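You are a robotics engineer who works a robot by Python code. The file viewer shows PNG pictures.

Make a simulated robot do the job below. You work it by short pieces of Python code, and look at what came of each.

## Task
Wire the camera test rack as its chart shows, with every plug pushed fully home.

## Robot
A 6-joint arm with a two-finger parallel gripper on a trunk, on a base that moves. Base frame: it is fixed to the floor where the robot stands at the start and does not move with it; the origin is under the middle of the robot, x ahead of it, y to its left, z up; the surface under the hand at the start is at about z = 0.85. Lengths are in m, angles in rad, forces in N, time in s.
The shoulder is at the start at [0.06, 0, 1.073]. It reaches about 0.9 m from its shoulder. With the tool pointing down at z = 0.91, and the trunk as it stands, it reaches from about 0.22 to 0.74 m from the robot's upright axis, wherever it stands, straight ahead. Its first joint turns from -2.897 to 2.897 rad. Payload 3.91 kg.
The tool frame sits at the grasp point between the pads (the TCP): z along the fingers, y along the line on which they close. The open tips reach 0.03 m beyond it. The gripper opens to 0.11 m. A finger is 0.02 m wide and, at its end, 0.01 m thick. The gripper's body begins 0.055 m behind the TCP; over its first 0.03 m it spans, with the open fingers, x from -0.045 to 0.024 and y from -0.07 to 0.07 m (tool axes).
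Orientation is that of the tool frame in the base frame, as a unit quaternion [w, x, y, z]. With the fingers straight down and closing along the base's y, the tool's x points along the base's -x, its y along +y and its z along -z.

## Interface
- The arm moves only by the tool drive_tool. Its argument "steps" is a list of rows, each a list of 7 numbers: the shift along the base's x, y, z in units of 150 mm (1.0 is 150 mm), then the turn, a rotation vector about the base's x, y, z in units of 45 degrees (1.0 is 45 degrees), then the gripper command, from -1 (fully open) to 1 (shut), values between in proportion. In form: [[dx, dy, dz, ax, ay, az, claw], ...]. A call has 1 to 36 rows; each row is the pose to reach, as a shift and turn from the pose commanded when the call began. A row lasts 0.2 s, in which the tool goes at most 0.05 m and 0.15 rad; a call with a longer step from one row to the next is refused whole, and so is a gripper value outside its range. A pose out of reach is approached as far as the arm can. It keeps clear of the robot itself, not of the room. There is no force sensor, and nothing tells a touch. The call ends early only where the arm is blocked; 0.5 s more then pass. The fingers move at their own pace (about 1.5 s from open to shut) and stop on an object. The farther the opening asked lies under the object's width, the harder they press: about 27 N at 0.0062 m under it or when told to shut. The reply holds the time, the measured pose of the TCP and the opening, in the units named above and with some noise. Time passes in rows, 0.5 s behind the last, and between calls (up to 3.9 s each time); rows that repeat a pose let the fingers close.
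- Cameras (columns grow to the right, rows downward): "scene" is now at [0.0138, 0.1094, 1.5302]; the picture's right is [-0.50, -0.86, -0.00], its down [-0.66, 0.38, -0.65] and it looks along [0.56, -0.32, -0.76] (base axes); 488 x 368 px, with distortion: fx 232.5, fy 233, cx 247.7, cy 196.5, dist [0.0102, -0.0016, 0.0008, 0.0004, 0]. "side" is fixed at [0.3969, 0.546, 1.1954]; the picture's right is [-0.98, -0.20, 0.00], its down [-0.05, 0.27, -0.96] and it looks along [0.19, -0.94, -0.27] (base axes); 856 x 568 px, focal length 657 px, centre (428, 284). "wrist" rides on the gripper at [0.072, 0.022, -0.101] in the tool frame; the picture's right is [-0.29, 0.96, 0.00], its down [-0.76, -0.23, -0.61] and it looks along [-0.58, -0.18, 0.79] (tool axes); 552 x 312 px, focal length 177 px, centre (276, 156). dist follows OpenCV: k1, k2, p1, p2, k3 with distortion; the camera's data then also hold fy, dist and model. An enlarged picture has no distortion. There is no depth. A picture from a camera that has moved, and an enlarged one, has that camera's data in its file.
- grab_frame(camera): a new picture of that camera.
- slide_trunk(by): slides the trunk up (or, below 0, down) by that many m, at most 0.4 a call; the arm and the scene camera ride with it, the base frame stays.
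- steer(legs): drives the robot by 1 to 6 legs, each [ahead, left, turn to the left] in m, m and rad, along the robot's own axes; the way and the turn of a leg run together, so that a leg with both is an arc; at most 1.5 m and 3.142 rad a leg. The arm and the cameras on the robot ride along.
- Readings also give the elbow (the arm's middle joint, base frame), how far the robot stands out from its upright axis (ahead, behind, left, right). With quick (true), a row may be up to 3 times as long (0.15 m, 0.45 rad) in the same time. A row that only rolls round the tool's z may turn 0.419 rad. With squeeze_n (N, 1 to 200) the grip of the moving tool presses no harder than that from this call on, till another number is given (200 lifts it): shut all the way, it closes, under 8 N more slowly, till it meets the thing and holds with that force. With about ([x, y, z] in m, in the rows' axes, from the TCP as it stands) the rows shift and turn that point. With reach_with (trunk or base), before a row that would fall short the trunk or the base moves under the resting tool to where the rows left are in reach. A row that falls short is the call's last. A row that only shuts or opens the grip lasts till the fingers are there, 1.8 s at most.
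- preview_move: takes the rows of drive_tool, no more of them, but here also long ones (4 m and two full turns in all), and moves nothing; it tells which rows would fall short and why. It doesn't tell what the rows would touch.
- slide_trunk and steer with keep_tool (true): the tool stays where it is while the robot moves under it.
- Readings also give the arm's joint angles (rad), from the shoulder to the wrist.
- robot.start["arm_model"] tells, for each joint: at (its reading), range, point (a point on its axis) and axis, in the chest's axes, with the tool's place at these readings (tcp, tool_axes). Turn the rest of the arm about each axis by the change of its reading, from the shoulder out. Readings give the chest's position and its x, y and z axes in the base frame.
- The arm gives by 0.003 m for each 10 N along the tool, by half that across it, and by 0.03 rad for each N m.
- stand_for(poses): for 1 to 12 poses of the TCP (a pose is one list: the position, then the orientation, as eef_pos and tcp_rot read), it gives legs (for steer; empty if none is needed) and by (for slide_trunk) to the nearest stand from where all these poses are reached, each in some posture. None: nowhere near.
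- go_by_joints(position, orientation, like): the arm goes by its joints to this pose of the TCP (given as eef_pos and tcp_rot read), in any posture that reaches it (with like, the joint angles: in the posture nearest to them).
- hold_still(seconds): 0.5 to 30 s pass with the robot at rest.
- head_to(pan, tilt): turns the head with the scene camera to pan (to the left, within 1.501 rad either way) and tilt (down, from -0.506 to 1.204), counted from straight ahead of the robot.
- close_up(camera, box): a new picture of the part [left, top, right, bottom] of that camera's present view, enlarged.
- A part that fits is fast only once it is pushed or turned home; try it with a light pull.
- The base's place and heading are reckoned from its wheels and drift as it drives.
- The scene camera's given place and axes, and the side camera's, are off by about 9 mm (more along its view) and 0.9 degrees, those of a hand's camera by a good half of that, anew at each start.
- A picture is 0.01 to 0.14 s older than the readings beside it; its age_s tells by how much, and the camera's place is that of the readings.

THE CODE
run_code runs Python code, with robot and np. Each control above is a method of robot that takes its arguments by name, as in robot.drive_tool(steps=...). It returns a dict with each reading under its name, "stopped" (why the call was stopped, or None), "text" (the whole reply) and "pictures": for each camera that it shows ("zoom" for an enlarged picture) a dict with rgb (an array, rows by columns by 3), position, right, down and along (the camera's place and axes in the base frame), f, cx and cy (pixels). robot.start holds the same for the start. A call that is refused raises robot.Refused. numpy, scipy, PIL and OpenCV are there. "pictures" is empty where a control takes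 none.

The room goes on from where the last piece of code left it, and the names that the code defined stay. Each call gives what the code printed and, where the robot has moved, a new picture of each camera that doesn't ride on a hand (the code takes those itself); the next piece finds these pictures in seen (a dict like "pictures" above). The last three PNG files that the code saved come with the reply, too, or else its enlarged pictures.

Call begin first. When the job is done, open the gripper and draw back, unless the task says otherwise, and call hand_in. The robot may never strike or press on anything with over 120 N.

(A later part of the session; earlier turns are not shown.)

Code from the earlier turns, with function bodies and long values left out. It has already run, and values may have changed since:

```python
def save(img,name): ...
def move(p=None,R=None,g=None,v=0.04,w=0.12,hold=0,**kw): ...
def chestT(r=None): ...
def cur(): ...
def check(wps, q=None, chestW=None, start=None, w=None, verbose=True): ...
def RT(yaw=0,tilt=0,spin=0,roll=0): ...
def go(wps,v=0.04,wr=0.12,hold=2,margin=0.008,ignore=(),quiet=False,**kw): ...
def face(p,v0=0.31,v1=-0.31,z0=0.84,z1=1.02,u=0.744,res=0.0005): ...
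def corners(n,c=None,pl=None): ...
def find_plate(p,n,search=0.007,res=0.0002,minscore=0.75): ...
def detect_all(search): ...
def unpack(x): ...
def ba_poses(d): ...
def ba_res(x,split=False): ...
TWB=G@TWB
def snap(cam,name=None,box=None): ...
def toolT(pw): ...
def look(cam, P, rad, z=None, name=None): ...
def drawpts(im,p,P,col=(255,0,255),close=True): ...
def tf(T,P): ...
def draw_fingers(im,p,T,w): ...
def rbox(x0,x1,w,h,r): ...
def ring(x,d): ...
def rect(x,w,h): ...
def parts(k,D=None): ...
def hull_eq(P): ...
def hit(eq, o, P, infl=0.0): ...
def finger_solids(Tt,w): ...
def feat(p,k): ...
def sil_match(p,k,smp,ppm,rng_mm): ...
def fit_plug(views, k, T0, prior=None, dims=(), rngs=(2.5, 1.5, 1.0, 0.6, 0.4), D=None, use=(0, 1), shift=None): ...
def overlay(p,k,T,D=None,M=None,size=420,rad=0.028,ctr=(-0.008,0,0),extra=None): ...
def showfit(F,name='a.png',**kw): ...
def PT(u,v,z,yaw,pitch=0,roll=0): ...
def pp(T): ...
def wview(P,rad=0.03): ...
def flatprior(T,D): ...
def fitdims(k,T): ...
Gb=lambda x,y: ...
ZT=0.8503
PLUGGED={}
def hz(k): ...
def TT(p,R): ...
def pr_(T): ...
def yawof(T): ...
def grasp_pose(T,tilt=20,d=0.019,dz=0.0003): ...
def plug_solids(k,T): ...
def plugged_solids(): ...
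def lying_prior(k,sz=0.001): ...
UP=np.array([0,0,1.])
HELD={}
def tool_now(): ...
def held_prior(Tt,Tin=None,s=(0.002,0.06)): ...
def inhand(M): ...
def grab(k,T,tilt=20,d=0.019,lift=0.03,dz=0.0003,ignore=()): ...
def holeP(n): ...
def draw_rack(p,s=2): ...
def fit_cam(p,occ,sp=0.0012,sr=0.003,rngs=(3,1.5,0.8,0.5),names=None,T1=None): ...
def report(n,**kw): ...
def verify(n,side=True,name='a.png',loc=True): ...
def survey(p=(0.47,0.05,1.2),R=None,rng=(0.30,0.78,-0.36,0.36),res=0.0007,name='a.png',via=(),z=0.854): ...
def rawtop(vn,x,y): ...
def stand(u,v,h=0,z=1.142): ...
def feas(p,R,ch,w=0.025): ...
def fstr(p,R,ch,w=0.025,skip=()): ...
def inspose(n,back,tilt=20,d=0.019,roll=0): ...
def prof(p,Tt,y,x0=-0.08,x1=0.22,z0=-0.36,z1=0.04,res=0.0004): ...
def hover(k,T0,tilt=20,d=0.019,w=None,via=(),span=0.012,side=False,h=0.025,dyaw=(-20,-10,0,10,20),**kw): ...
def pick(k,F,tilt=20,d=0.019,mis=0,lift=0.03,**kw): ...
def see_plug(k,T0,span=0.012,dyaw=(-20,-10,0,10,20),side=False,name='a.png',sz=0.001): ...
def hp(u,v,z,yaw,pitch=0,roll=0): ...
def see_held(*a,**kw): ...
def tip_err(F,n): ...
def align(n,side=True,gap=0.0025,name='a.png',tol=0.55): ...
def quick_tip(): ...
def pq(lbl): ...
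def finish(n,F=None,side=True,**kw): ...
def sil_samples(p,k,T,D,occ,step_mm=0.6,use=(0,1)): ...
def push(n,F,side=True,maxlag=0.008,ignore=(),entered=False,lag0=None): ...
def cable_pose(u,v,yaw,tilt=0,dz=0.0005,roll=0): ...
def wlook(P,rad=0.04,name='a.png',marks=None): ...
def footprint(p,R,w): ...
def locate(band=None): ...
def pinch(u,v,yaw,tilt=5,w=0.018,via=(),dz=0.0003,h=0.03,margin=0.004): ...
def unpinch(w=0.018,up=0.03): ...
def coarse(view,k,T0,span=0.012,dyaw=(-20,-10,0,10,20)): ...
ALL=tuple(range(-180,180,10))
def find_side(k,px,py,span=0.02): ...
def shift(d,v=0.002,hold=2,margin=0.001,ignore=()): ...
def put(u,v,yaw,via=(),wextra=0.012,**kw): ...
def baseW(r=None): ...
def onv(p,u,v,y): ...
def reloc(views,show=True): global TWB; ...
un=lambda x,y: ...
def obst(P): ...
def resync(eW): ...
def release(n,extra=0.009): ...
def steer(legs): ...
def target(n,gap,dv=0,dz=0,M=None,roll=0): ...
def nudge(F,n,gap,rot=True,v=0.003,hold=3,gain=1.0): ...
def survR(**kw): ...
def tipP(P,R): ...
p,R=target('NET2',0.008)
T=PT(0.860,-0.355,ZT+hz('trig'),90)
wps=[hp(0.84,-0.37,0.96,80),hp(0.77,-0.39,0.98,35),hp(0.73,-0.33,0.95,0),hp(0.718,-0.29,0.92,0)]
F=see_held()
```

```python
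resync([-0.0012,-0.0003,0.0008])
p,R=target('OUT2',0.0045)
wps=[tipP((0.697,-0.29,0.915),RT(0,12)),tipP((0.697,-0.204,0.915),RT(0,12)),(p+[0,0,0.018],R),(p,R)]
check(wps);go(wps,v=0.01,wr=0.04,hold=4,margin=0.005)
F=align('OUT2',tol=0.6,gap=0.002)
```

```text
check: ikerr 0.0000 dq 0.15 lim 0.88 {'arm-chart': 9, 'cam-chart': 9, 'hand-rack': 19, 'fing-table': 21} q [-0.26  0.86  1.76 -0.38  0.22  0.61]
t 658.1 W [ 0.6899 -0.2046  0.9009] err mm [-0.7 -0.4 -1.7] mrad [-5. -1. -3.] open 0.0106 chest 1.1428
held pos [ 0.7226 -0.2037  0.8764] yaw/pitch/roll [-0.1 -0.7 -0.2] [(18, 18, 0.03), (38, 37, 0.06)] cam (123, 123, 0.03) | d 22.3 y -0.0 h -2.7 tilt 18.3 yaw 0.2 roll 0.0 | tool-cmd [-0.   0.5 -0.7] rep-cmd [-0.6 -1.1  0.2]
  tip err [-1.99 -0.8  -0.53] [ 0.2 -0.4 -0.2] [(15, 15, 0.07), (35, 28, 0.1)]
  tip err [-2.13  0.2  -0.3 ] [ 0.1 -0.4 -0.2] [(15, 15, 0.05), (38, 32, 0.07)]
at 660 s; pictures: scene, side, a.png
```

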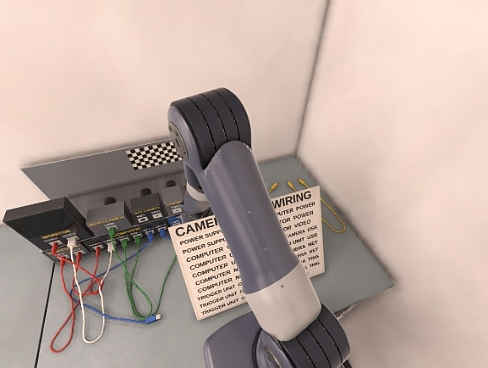

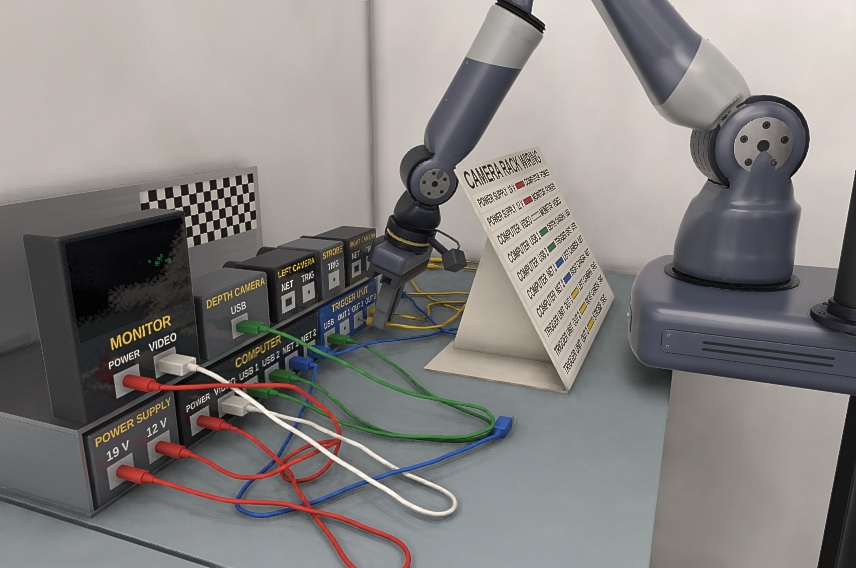

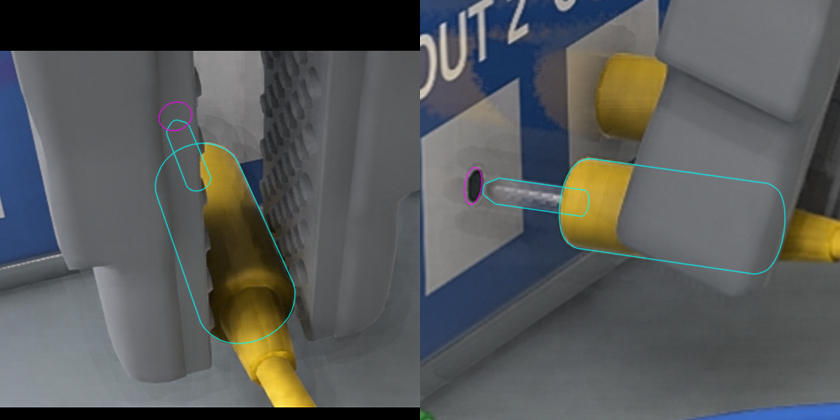

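```python
def survR():
    pc,Rc=cur()
    return survey((0.66,-0.45,1.17),RT(0,-3),via=[(pc+0.025*UP,Rc),((0.705,pc[1],max(pc[2]+0.04,1.05)),RT(0,8)),((0.70,-0.36,1.17),RT(0,5))],rng=(0.56,0.97,-0.75,-0.12),res=0.0007)
F=finish('OUT2',F)
if 'OUT2' in PLUGGED:
    save(F['img'][:,:760],'b.png');im=survR()
```

```text
front-face [-9.9  0.1  0.1]  ypr [ 0.1  0.8 -0.2] [(20, 20, 0.04), (35, 35, 0.05)] | d 22.2 y -0.1 h -2.7 tilt 19.5 yaw -0.0 roll -0.0 | tool-cmd [-0.9 -0.2 -0.6] open 0.0106
  front-face [ 0.5 -0.2 -0.2]  ypr [-0.5  1.4 -0.2] [(18, 18, 0.03), (19, 14, 0.07)] | d 22.1 y -0.0 h -2.7 tilt 20.5 yaw 0.6 roll -0.0 | tool-cmd [ 1.  -0.2 -0.7] open 0.0106
  gap/lag mm: -9.9/0.5 -6.2/1.8 -3.7/3.9 -0.2/3.6 0.5/4.4 0.4/5.8 0.5/-1.3
OUT2 front-face mm [ 0.36 -0.04 -0.03] ypr [-0.1  1.3  0. ] [(76, 76, 0.07), (83, 76, 0.09)] (119, 119, 0.02)
at 676 s; pictures: scene, side, b.png, a.png
```

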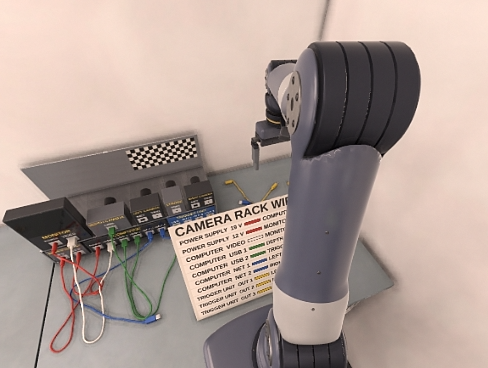

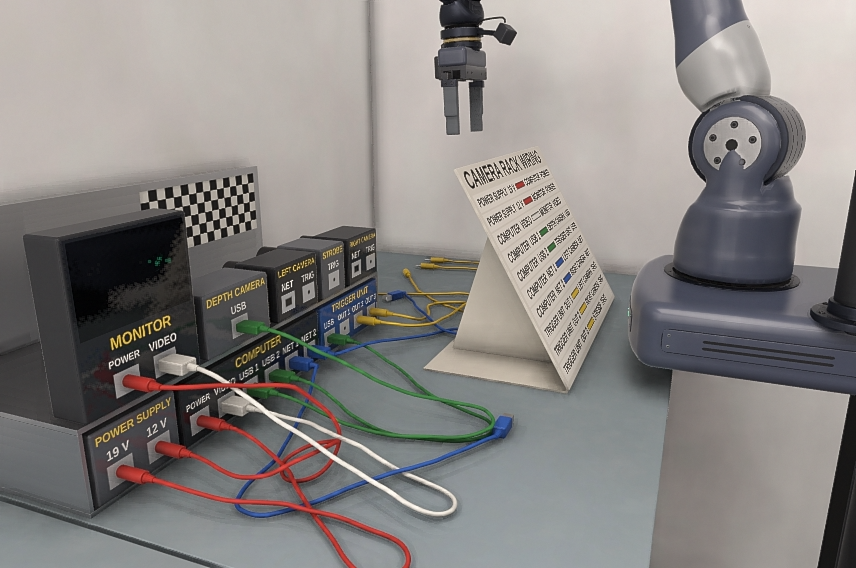

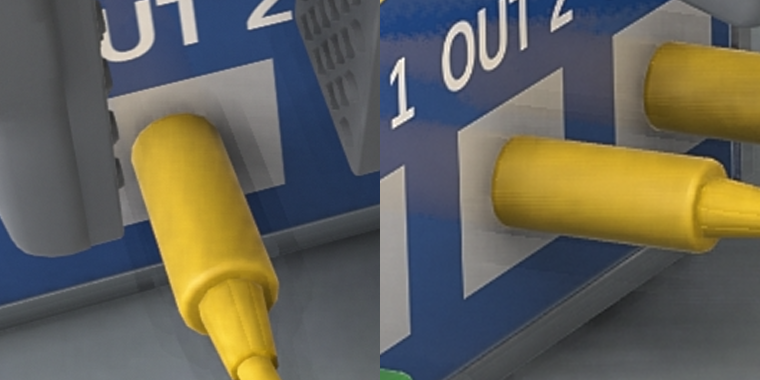

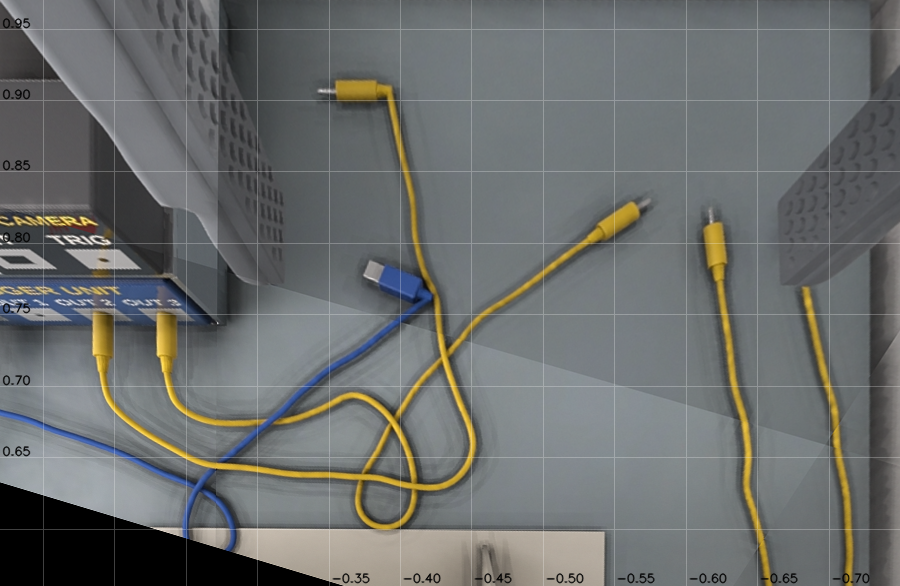

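```python
T=PT(0.812,-0.617,ZT+hz('trig'),7)
F=hover('trig',T,tilt=18,w=0.025,span=0.008,dyaw=(-5,0,5),via=[((0.75,-0.58,1.08),RT(5,10),0.03)])
pick('trig',F,tilt=18,d=0.0215)
wps=[hp(0.81,-0.60,0.95,7),hp(0.77,-0.48,0.97,5),hp(0.73,-0.34,0.95,0),hp(0.718,-0.29,0.925,0)]
check(wps);go(wps,v=0.015,wr=0.06,hold=3)
F=see_held();HELD['M']=F['M']
for ro in (0,-6):
  for g_ in (0.003,-0.0136): print(ro,g_,fstr(*target('OUT1',g_,roll=ro),TWB@chestT(),w=0.012))
```

```text
plug trig pos [ 0.8087 -0.6172  0.8571] yaw/pitch/roll [ 7.2  3.1 -0. ] [(112, 112, 0.06)] dz 1.5
err before last 5 mm [ 0.9 -1.3 -0.9]
t 682.3 W [ 0.7781 -0.62    0.8826] err mm [ 0.5  0.2 -0.3] mrad [-1. -3. -3.] open 0.0247 chest 1.1422
err at grasp [-1.1 -0.5  0.4]
t 683.5 W [ 0.7781 -0.62    0.8827] err mm [ 0.5  0.2 -0.2] mrad [ 2. -0. -1.] open 0.0107 chest 1.1422
t 684.8 W [ 0.7781 -0.6216  0.9117] err mm [ 0.6 -1.4 -1.2] mrad [ 2. -0. -1.] open 0.0107 chest 1.1422
  check: ikerr 0.0000 dq 0.12 lim 0.80 {'arm-chart': 14, 'cam-chart': 23, 'fing-rack': 36, 'hand-rack': 38} q [-0.05  0.71  1.85 -0.08  0.21  0.12]
t 691.3 W [ 0.6839 -0.2915  0.9486] err mm [-0.8 -1.6 -0.1] mrad [1. 2. 2.] open 0.0107 chest 1.1412
held pos [ 0.7185 -0.2899  0.924 ] yaw/pitch/roll [-0.2 -1.4  0. ] [(23, 23, 0.05), (44, 42, 0.04)] cam (164, 163, 0.02) | d 23.9 y -0.1 h -2.5 tilt 19.7 yaw 0.2 roll -0.0 | tool-cmd [-0.9  0.1  0.2] rep-cmd [-1.3 -2.   0.3]
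0 0.003    5A 0.2
0 -0.0136   10R 0.3
-6 0.003    4A 0.4
-6 -0.0136   10R 0.4
at 691 s; pictures: scene, side, a.png
```

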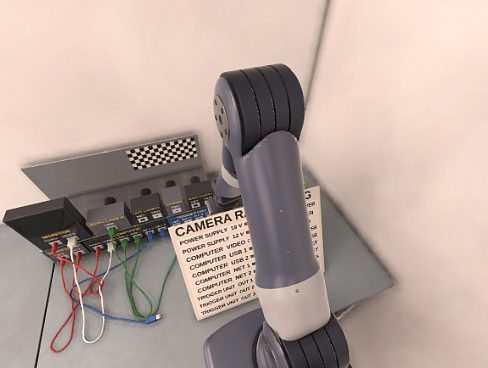

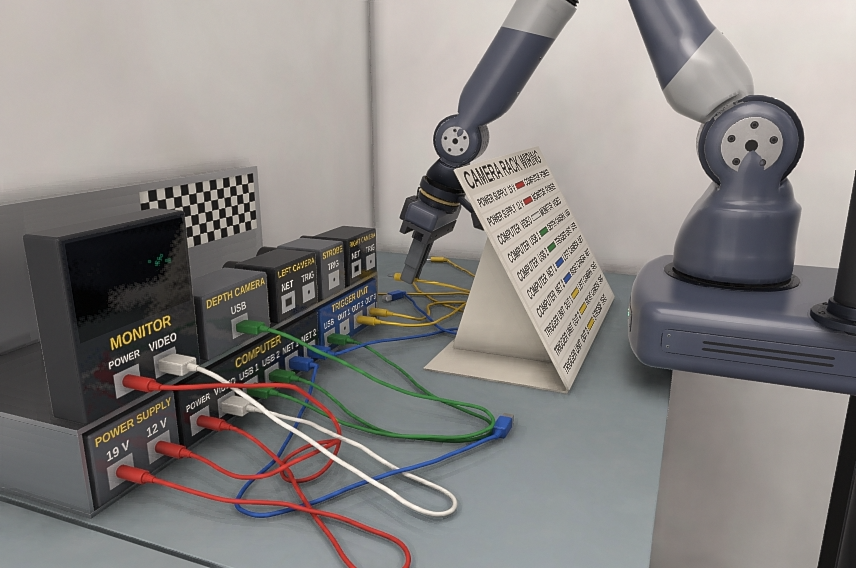

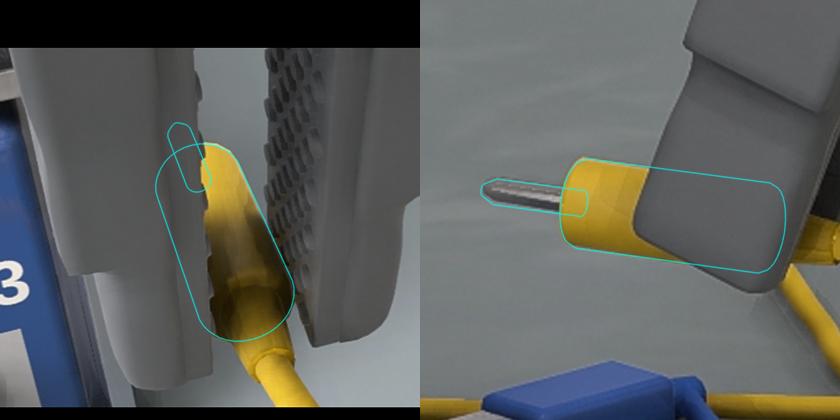

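```python
T=put(0.835,-0.475,0,via=[hp(0.74,-0.35,0.95,0),hp(0.82,-0.47,0.93,0)],wextra=0.013)
F=hover('trig',T,tilt=18,w=0.025,span=0.015,dyaw=(-30,-20,-10,0,10,20,30),side=True)
```

```text
plug trig pos [ 0.8344 -0.4743  0.8563] yaw/pitch/roll [ 0.3  1.9 -0. ] [(113, 113, 0.08), (71, 51, 0.13)] dz 0.4
at 700 s; pictures: scene, side, a.png
```

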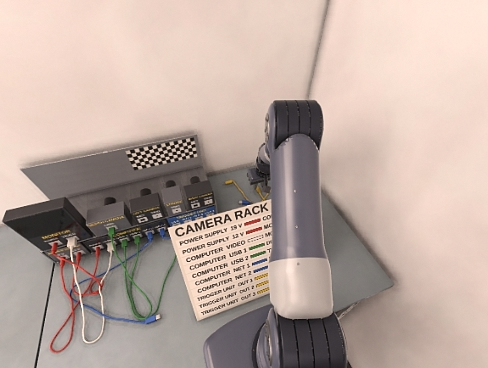

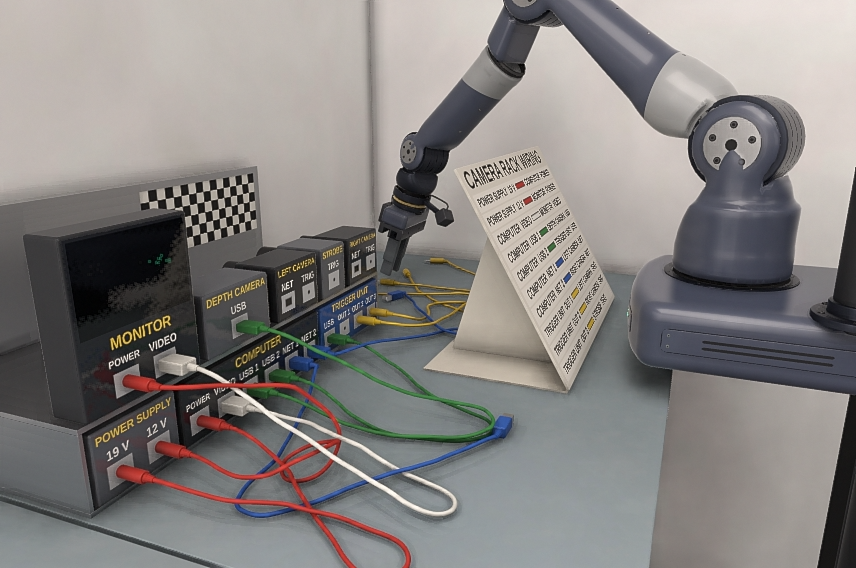

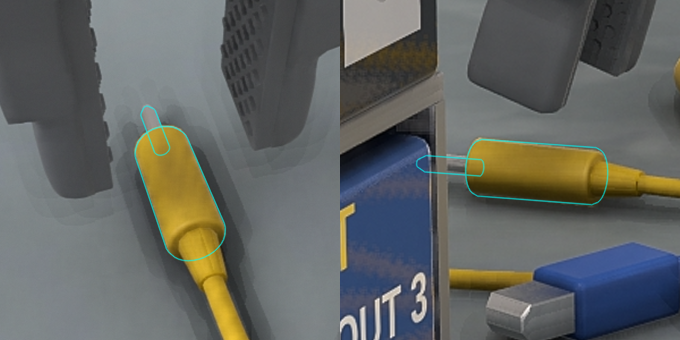

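```python
def grab(k,T,tilt=20,d=0.019,lift=0.03,dz=0.0003,ignore=(),Tp=None):
    p,R=grasp_pose(T,tilt,d,dz);ig=('fing-table',)+tuple(ignore);Tp=T if Tp is None else Tp
    go([(p+0.005*UP,R)],v=0.01,hold=3,ignore=ig,quiet=True,margin=0.004)
    Tt=tool_now();e=Tt[:3,3]-(p+0.005*UP);p2=p-np.clip(e,-0.002,0.002)*0.7
    go([(p2,R)],v=0.003,hold=3,ignore=ig,margin=0.004,quiet=True)
    for it in range(2):
        v=[wview(tf(Tp,[-0.012,0,0]),0.02)];Tt=toolT(v[0][0])
        F=fit_plug(v,k,Tp,lambda T_,D:np.array([(T_[2,3]-0.014*T_[2,0]-ZT-hz(k))/0.0006,T_[2,0]/0.01,T_[2,1]/0.005]),use=(0,))
        c=tf(Tt,[0,0,0.03]);dn=-(c-F['T'][:3,3])@T[:3,0];print('before closing: d %.1f'%(dn*1000),'tip z %.1f'%((c[2]-ZT)*1000),F['info'])
        if abs(dn-d)<0.0011 or it==1 or Tp is not T or abs(dn-d)>0.005: break
        p2=p2+(dn-d)*0.8*np.r_[T[:2,0],0];go([(p2,R)],v=0.003,hold=3,ignore=ig,margin=0.004,quiet=True)
    r=move(g=1.0,hold=2);print('opening',r['opening'])
    Tg=F['T'] if Tp is T else T
    HELD.clear();HELD.update(k=k,M=np.linalg.inv(Tt)@Tg);HELD['M'][1,3]=0.019*HELD['M'][1,0]
    if lift: go([(p2+lift*UP,R)],v=0.01,hold=3,ignore=ig,margin=0.004,quiet=True)
def pick(k,F,tilt=20,d=0.019,mis=0,lift=0.03,**kw):
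    T=F['T']@PT(-d,0,0,mis)@PT(d,0,0,0) if mis else F['T'];p,R=grasp_pose(T,tilt,d)
    go([(p+0.022*UP,R)],hold=1,margin=0.004,quiet=True,ignore=kw.get('ignore',()));grab(k,T,tilt,d,lift,Tp=F['T'] if mis else None,**kw)
pick('trig',F,tilt=18,d=0.0205)
wps=[hp(0.82,-0.46,0.95,0),hp(0.73,-0.34,0.95,0),hp(0.718,-0.29,0.925,0)]
go(wps,v=0.015,wr=0.06,hold=3)
F=see_held();HELD['M']=F['M']
for g_ in (0.003,-0.0136): print(g_,fstr(*target('OUT1',g_),TWB@chestT(),w=0.012))
```

```text
before closing: d 22.6 tip z 5.6 [(106, 106, 0.05)]
before closing: d 20.0 tip z 3.7 [(106, 106, 0.05)]
opening 0.0107
t 710.6 W [ 0.6887 -0.2894  0.9519] err mm [-0.1  0.6  0.2] mrad [-0. -0.  3.] open 0.0107 chest 1.1417
held pos [ 0.7174 -0.2883  0.9258] yaw/pitch/roll [0.2 1.  0. ] [(22, 22, 0.04), (33, 31, 0.06)] cam (168, 166, 0.02) | d 19.3 y -0.1 h -2.8 tilt 18.9 yaw 0.4 roll 0.0 | tool-cmd [0.  1.5 0.2] rep-cmd [ 0.1 -0.1  0.5]
0.003   10A 0.3
-0.0136    4R 0.3
at 711 s; pictures: scene, side, a.png
```

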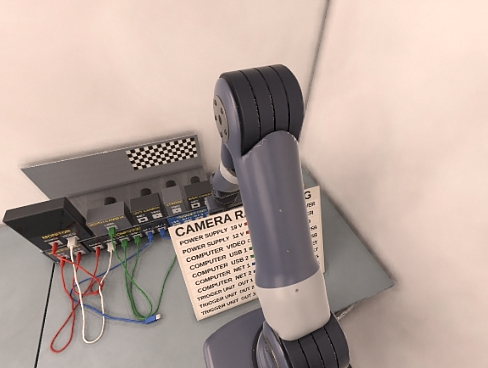

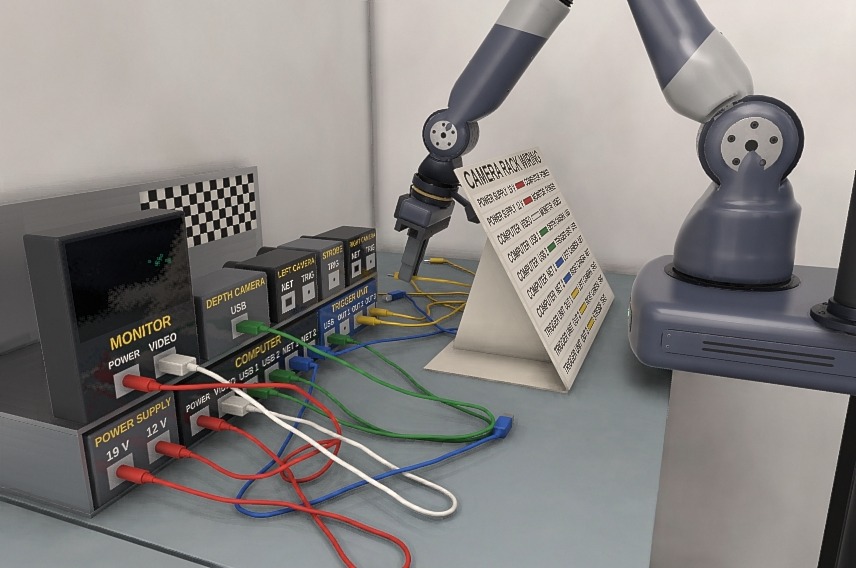

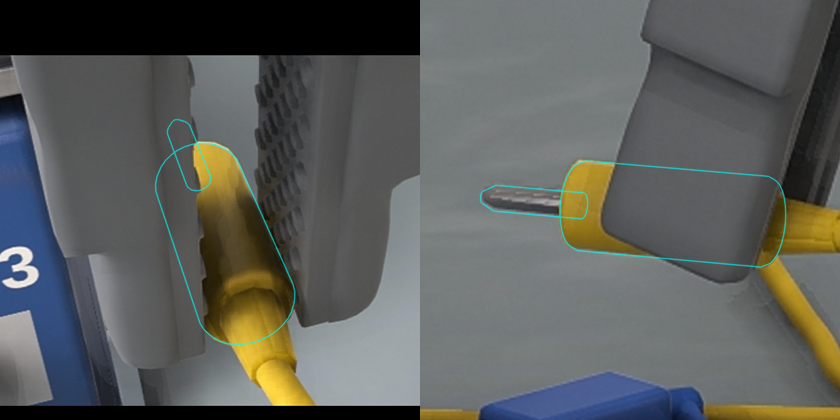

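```python
p,R=target('OUT1',0.0045)
wps=[tipP((0.697,-0.29,0.92),RT(0,12)),tipP((0.697,-0.162,0.92),RT(0,12)),(p+[0,0,0.018],R),(p,R)]
check(wps);go(wps,v=0.01,wr=0.04,hold=4,margin=0.005)
F=align('OUT1',tol=0.6,gap=0.002)
```

```text
check: ikerr 0.0000 dq 0.15 lim 0.88 {'arm-chart': 9, 'cam-chart': 19, 'hand-rack': 20, 'fing-table': 21} q [-0.36  0.88  1.71 -0.42  0.27  0.74]
t 716.6 W [ 0.6925 -0.1629  0.9034] err mm [-0.9 -0.6  0.7] mrad [-0.  0.  3.] open 0.0107 chest 1.1417
held pos [ 0.7219 -0.1617  0.8774] yaw/pitch/roll [ 0.6 -0.7 -0.1] [(17, 17, 0.06), (32, 28, 0.04)] cam (152, 152, 0.02) | d 19.6 y 0.0 h -2.6 tilt 18.3 yaw 0.1 roll -0.0 | tool-cmd [-0.7  0.4  0.3] rep-cmd [ 0.2 -0.8  0.6]
  tip err [-1.83 -0.27  0.24] [ 1.1 -0.8 -0.2] [(16, 16, 0.04), (31, 31, 0.07)]
at 718 s; pictures: scene, side, a.png
```

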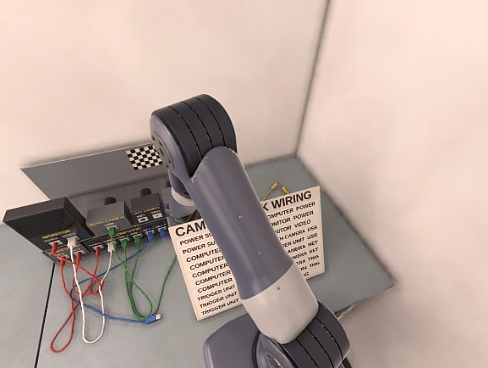

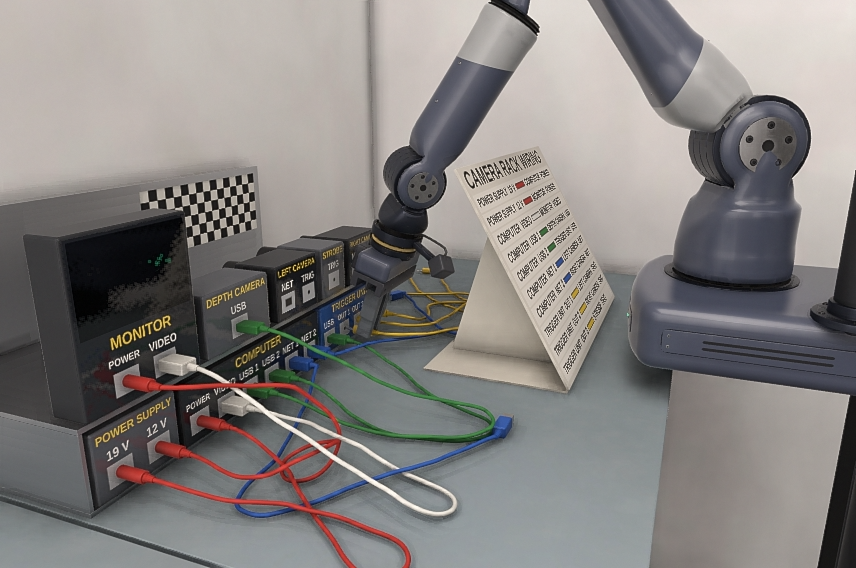

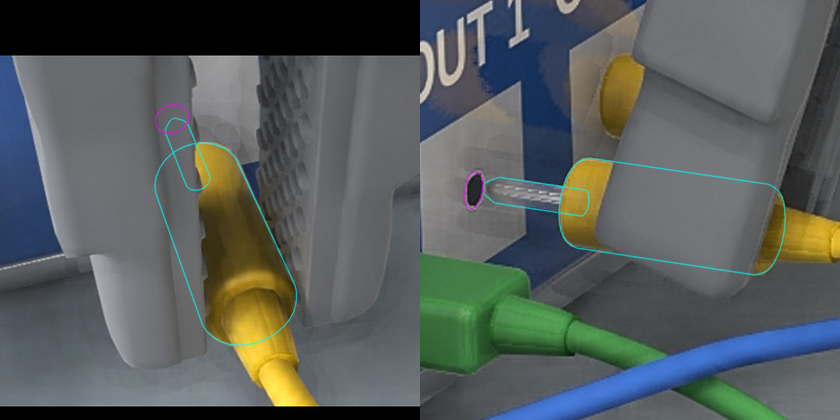

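```python
F=finish('OUT1',F)
if 'OUT1' in PLUGGED:
    save(F['img'][:,:760],'b.png');im=survR()
```

```text
front-face [-10.    0.4   0.1]  ypr [ 1.5 -0.9 -0.2] [(20, 20, 0.03), (29, 29, 0.03)] | d 19.4 y -0.1 h -2.8 tilt 17.9 yaw -0.8 roll -0.0 | tool-cmd [-1.1  0.2  0.3] open 0.0107
  front-face [0.1 0.6 0.6]  ypr [ 0.6 -2.2 -0.1] [(47, 47, 0.07), (28, 26, 0.04)] | d 19.3 y -0.5 h -2.7 tilt 16.6 yaw -0.2 roll -0.0 | tool-cmd [1.  0.4 0.3] open 0.0107
  gap/lag mm: -10.0/0.6 -6.0/1.5 -3.9/4.0 0.1/3.1 0.1/4.6 0.1/-1.4
OUT1 front-face mm [ 0.23  0.23 -0.06] ypr [ 1.1 -0.1 -0. ] [(70, 70, 0.05), (76, 69, 0.07)] (123, 123, 0.02)
at 734 s; pictures: scene, side, b.png, a.png
```

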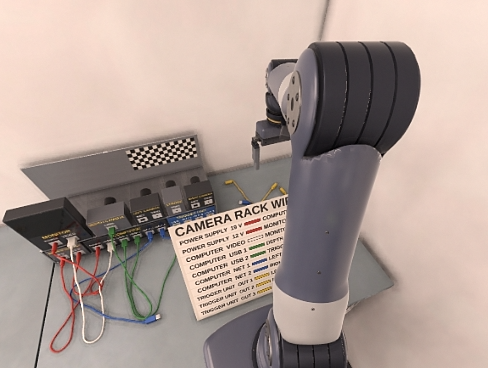

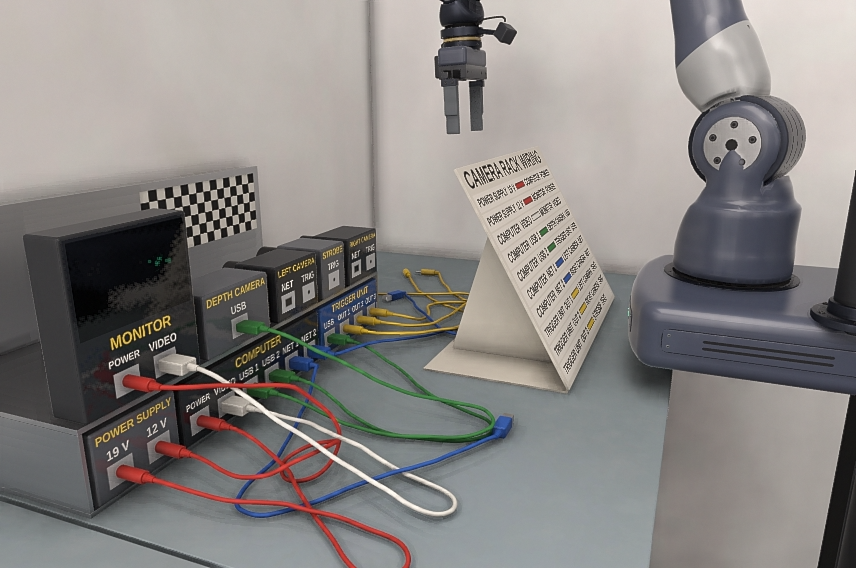

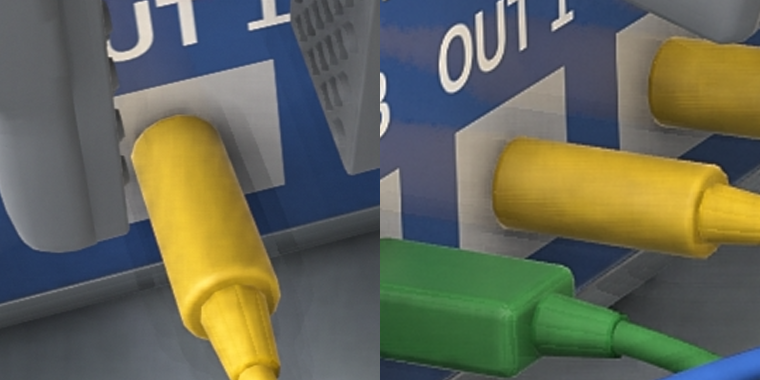

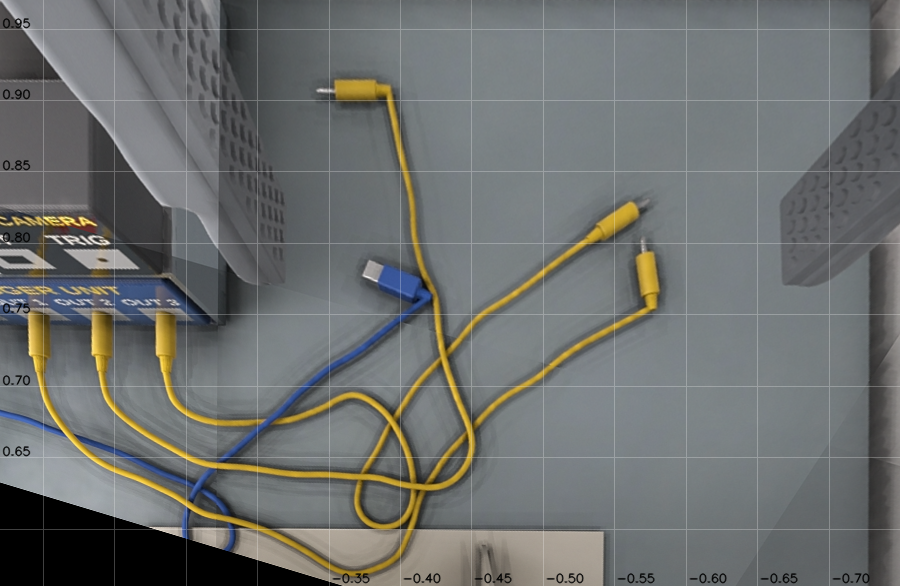

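```python
p,R=pinch(0.848,-0.402,10,tilt=15,via=[((0.80,-0.42,1.05),RT(10,15),0.018)],dz=0.0)
p2,R2=cable_pose(0.795,-0.445,15,15,dz=0.002)
go([(p+0.005*UP,R),(p2+0.004*UP,R2),(p2,R2)],v=0.006,ignore=('fing-table',),quiet=True);unpinch(0.016,0.04)
go([((0.83,-0.42,0.96),RT(20,12),0.06)],hold=3,quiet=True)
F=see_plug('trig',PT(0.88,-0.41,ZT+hz('trig'),40),span=0.025,dyaw=ALL)
print(fstr(*grasp_pose(F['T'],12,0.017),TWB@chestT()))
```

```text
pinch opening 0.0028
plug trig pos [ 0.875  -0.4023  0.856 ] yaw/pitch/roll [52.8  0.1  0. ] [(119, 119, 0.03)] dz -0.3
  49w 1.0
at 747 s; pictures: scene, side, a.png
```

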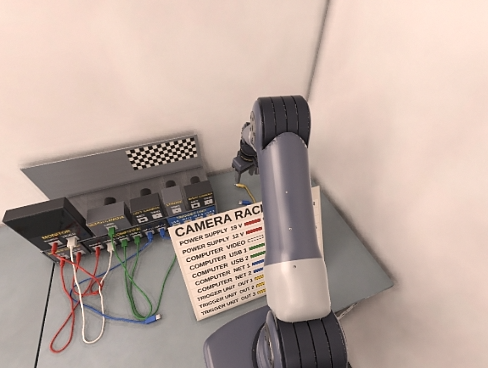

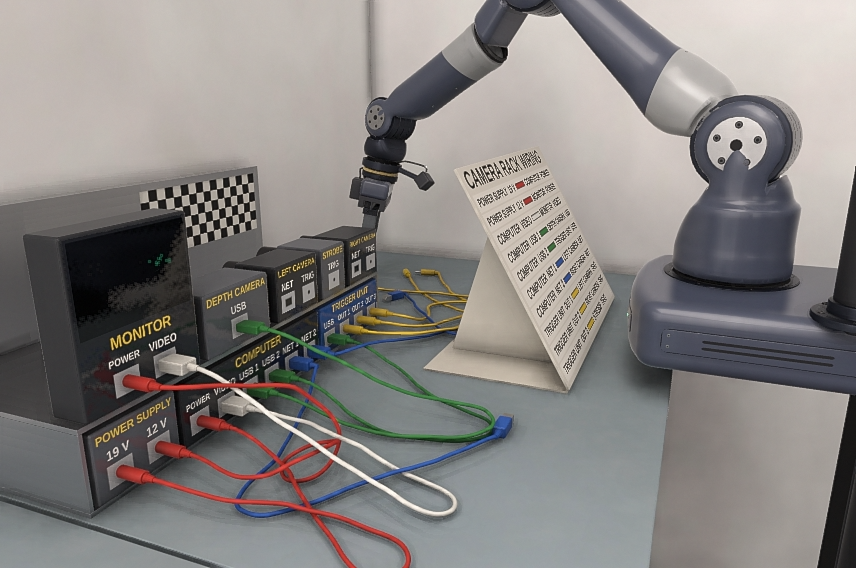

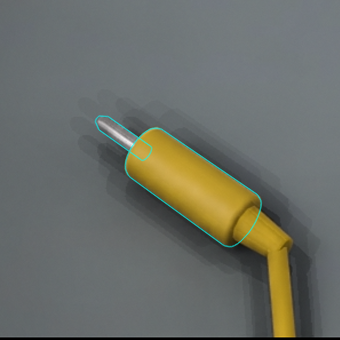

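```python
F=hover('trig',F['T'],tilt=15,d=0.018,w=0.025,span=0)
pick('trig',F,tilt=15,d=0.018)
wps=[hp(0.84,-0.41,0.95,45),hp(0.76,-0.37,0.975,15),hp(0.715,-0.30,0.97,0)]
go(wps,v=0.015,wr=0.06,hold=3)
F=see_held(name=None);HELD['M']=F['M']
p,R=target('RTRIG',0.007);go([(p+[0,-0.01,0.004],R),(p,R)],v=0.01,wr=0.04,hold=4,margin=0.005)
F=align('RTRIG',tol=0.6,gap=0.002)
```

```text
plug trig pos [ 0.8742 -0.4013  0.8568] yaw/pitch/roll [53.   2.1  0. ] [(114, 111, 0.06)] dz 0.9
before closing: d 18.3 tip z 3.0 [(111, 111, 0.06)]
opening 0.0104
t 759.1 W [ 0.6883 -0.2982  0.9968] err mm [-0.5  1.7  0.4] mrad [-1. -4.  3.] open 0.0104 chest 1.1422
held pos [ 0.7133 -0.2977  0.971 ] yaw/pitch/roll [ 0.2  0.4 -0.1] [(22, 22, 0.05), (42, 41, 0.08)] cam (293, 291, 0.03) | d 17.7 y -0.1 h -3.0 tilt 15.5 yaw -0.3 roll 0.0 | tool-cmd [-1.1  2.1  0.6] rep-cmd [-0.9  0.7 -0.2]
t 761.4 W [ 0.6931 -0.2501  0.9837] err mm [-1.1 -0.9  1.8] mrad [ 1. -4.  1.] open 0.0104 chest 1.1421
held pos [ 0.719  -0.2483  0.9574] yaw/pitch/roll [-0.3 -0.   0.1] [(16, 15, 0.04), (42, 41, 0.04)] cam (306, 306, 0.03) | d 17.9 y 0.1 h -2.9 tilt 15.7 yaw 0.2 roll 0.0 | tool-cmd [-1.2  1.   1.5] rep-cmd [-1.6  0.1  1.3]
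  tip err [-1.94 -0.75 -1.34] [-0.3 -0.1  0.1] [(18, 17, 0.06), (43, 43, 0.07)]
  tip err [-1.31  0.02  0.14] [-0.2 -0.3  0.1] [(18, 18, 0.05), (42, 40, 0.06)]
at 764 s; pictures: scene, side, a.png
```

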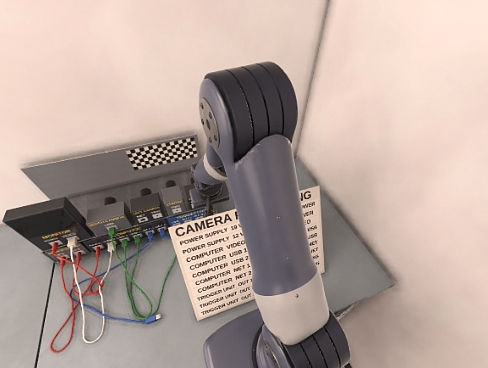

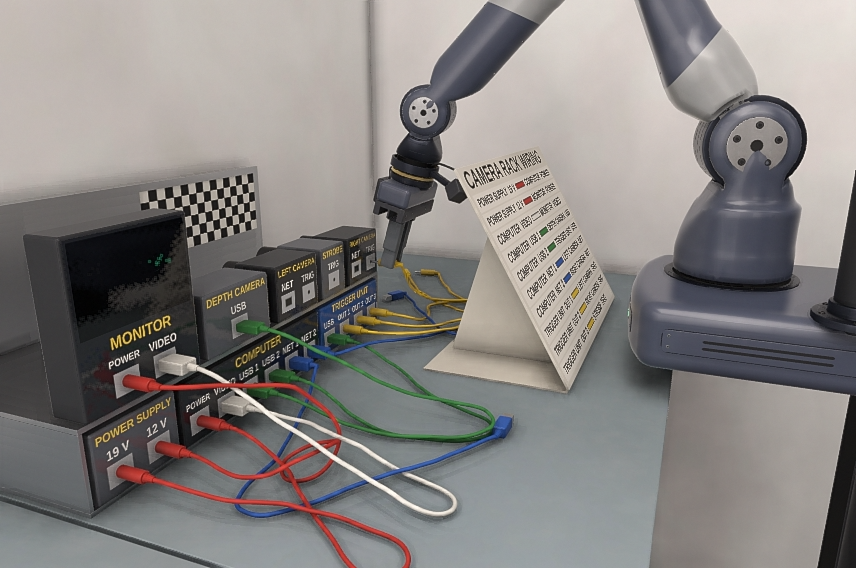

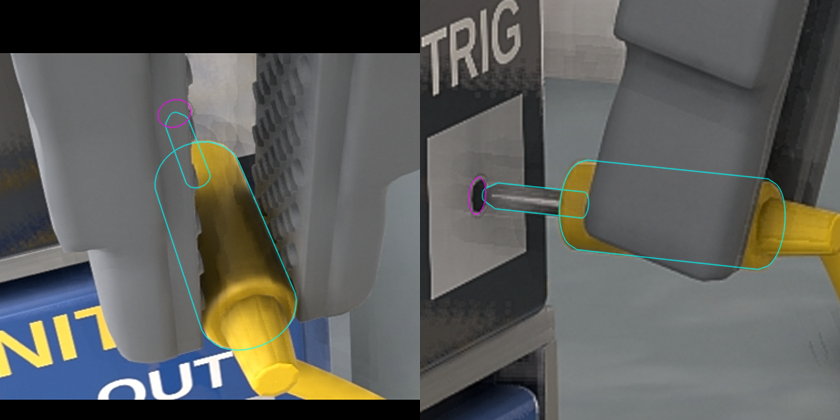

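```python
def survR():
    pc,Rc=cur()
    return survey((0.66,-0.45,1.17),RT(0,-3),via=[(pc+0.015*UP,Rc),((max(0.705,pc[0]),pc[1],max(pc[2]+0.04,1.07)),RT(0,8)),((0.70,-0.36,1.17),RT(0,5))],rng=(0.56,0.90,-0.68,-0.12),res=0.0007)
F=finish('RTRIG',F)
if 'RTRIG' in PLUGGED:
    save(F['img'][:,:760],'b.png');im=survR()
```

```text
front-face [-10.5   0.3   0.2]  ypr [ 0.  -0.2 -0.1] [(18, 18, 0.03), (31, 29, 0.08)] | d 17.7 y -0.1 h -3.0 tilt 15.2 yaw -0.2 roll -0.0 | tool-cmd [-1.5  0.3  0.5] open 0.0104
  front-face [0.2 0.6 0.4]  ypr [ 0.5 -0.7 -0.1] [(21, 21, 0.04), (38, 36, 0.06)] | d 17.7 y -0.2 h -3.0 tilt 14.9 yaw -0.6 roll -0.0 | tool-cmd [1.1 0.4 0.4] open 0.0104
  gap/lag mm: -10.5/1.2 -6.2/2.0 -4.0/4.5 0.1/3.6 0.2/4.9 0.2/-1.4
RTRIG front-face mm [ 0.48  0.2  -0.14] ypr [-0.4 -0.2 -0. ] [(63, 55, 0.07), (53, 47, 0.04)] (360, 357, 0.04)
at 778 s; pictures: scene, side, b.png, a.png
```

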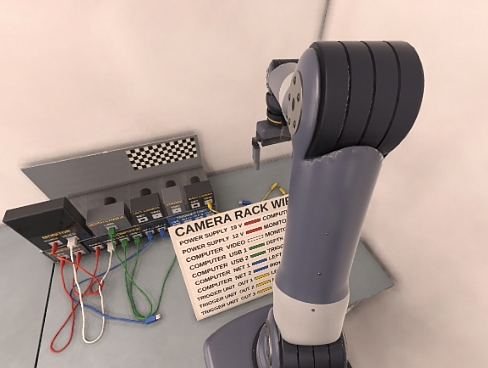

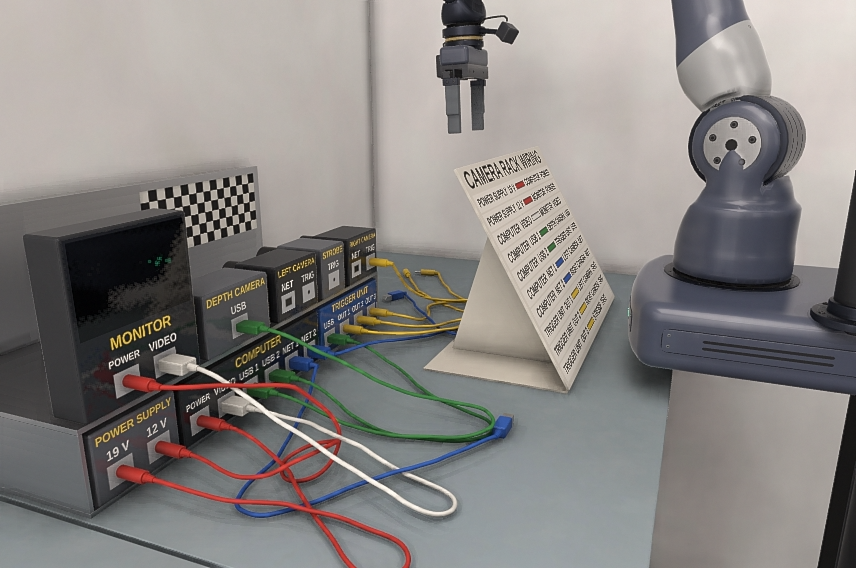

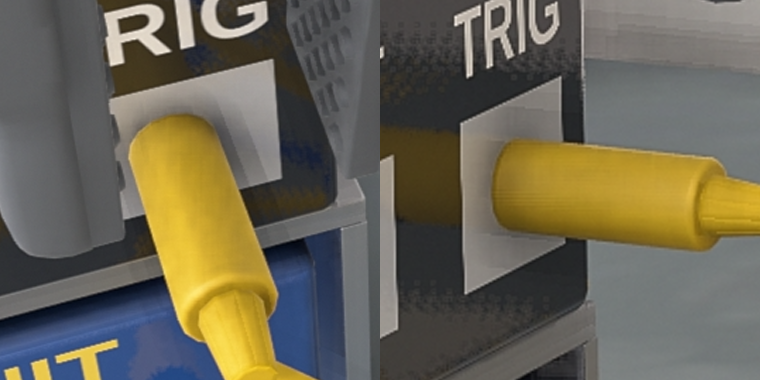

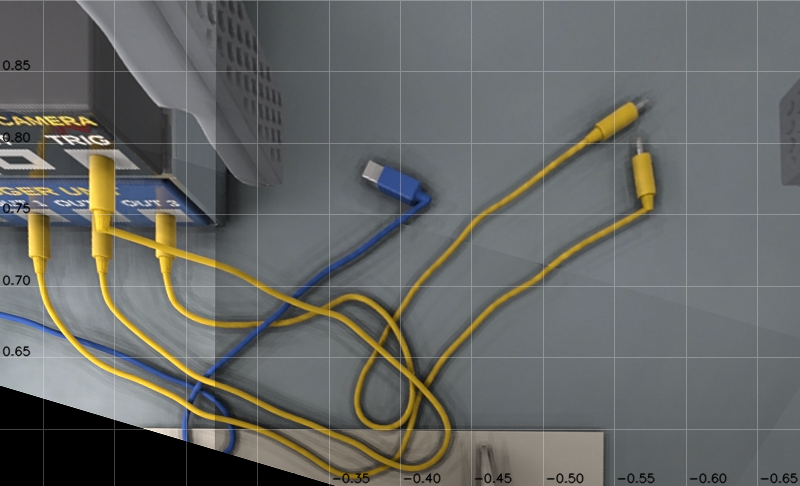

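```python
F=hover('net',PT(0.779,-0.385,ZT+hz('net'),66),tilt=14,d=0.017,w=0.026,span=0.008,dyaw=(-5,0,5),via=[((0.75,-0.43,1.08),RT(40,10),0.03)])
pick('net',F,tilt=14,d=0.017)
go([hp(0.765,-0.38,0.95,50),hp(0.725,-0.34,0.975,10),hp(0.72,-0.32,0.975,0)],v=0.015,wr=0.06,hold=3)
F=see_held(name=None);HELD['M']=F['M']
p,R=target('RNET',0.007)
wps=[tipP((0.697,-0.31,0.985),RT(0,7)),tipP((0.697,-0.203,0.985),RT(0,7)),(p+[0,0,0.01],R),(p,R)]
check(wps);go(wps,v=0.01,wr=0.04,hold=4,margin=0.005)
F=align('RNET',tol=0.7)
```

```text
plug net pos [ 0.7753 -0.3859  0.8551] yaw/pitch/roll [64.   0.9 -1.4] [(128, 128, 0.05)] dz -1.2
before closing: d 17.0 tip z 6.3 [(119, 116, 0.03)]
opening 0.0139
t 791.4 W [ 0.6948 -0.3212  1.0032] err mm [-0.9 -1.2 -0.3] mrad [ 2. -4. -3.] open 0.0138 chest 1.1414
held pos [ 0.7161 -0.3197  0.9775] yaw/pitch/roll [ 0.7 -1.5  0.1] [(79, 79, 0.04), (56, 56, 0.03)] cam (263, 256, 0.04) | d 13.8 y -0.1 h -2.6 tilt 12.6 yaw -0.5 roll -0.0 | tool-cmd [-0.6 -0.   0.2] rep-cmd [-1.6 -2.5  0.1]
  check: ikerr 0.0000 dq 0.11 lim 0.98 {'cam-chart': 11, 'fing-rack': 24, 'hand-rack': 46} q [-0.25  0.7   1.65 -0.1   0.59  0.32]
t 796.1 W [ 0.6991 -0.2034  0.9843] err mm [-1.1 -0.3  1.6] mrad [2. 3. 6.] open 0.0138 chest 1.1414
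held pos [ 0.7189 -0.2024  0.9566] yaw/pitch/roll [ 0.2  0.  -0.3] [(70, 70, 0.04), (54, 54, 0.03)] cam (323, 311, 0.03) | d 14.1 y -0.0 h -2.3 tilt 12.4 yaw -0.4 roll 0.2 | tool-cmd [-1.9  0.7  0.9] rep-cmd [-1.6  0.3 -0.1]
  tip err [-1.33 -0.71 -0.33] [ 0.1  0.2 -0.3] [(74, 73, 0.04), (54, 54, 0.03)]
  tip err [-2.89  0.7  -0.58] [ 0.1  0.2 -0.3] [(74, 73, 0.05), (54, 54, 0.03)]
  tip err [-2.07  0.17  0.09] [ 0.1  0.2 -0.3] [(74, 73, 0.05), (54, 54, 0.02)]
at 799 s; pictures: scene, side, a.png
```

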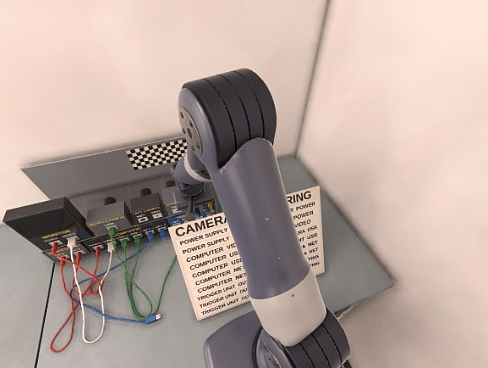

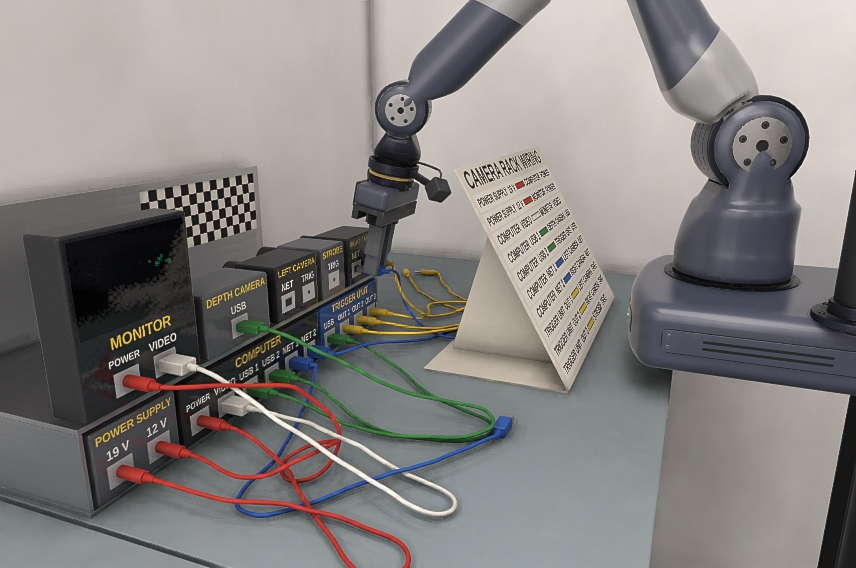

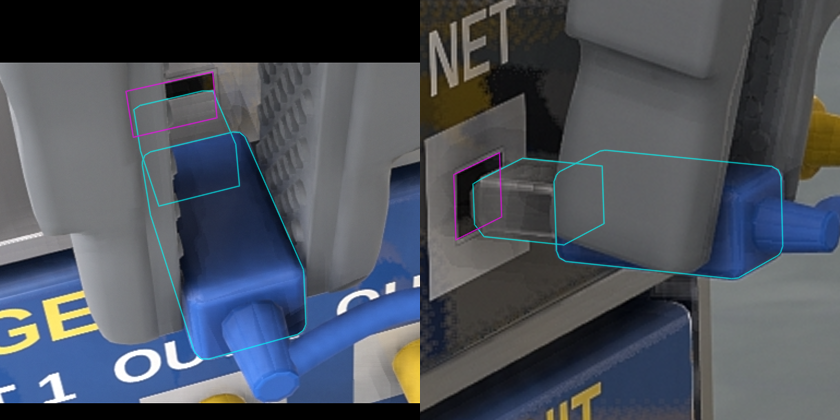

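```python
F=finish('RNET',F)
if 'RNET' in PLUGGED:
    save(F['img'][:,:760],'b.png');im=survR()
```

```text
front-face [-9.6 -0.1  0. ]  ypr [-0.2  0.6 -0.3] [(76, 75, 0.06), (54, 54, 0.04)] | d 14.1 y -0.0 h -2.3 tilt 12.7 yaw -0.1 roll 0.3 | tool-cmd [-1.7  0.6  0.2] open 0.0138
  front-face [-0.3  0.4  0.1]  ypr [ 0.1  0.  -0.1] [(77, 77, 0.05), (53, 53, 0.05)] | d 14.1 y -0.1 h -2.3 tilt 12.4 yaw -0.4 roll 0.1 | tool-cmd [0.8 0.9 0.2] open 0.0138
  gap/lag mm: -9.6/1.0 -6.5/2.7 -4.2/5.3 -0.3/4.5 -0.3/6.0 -0.3/-1.4
RNET front-face mm [-0.25  0.2   0.06] ypr [ 0.   0.2 -0.8] [(113, 101, 0.07), (102, 102, 0.05)] (376, 366, 0.04)
at 814 s; pictures: scene, side, b.png, a.png
```

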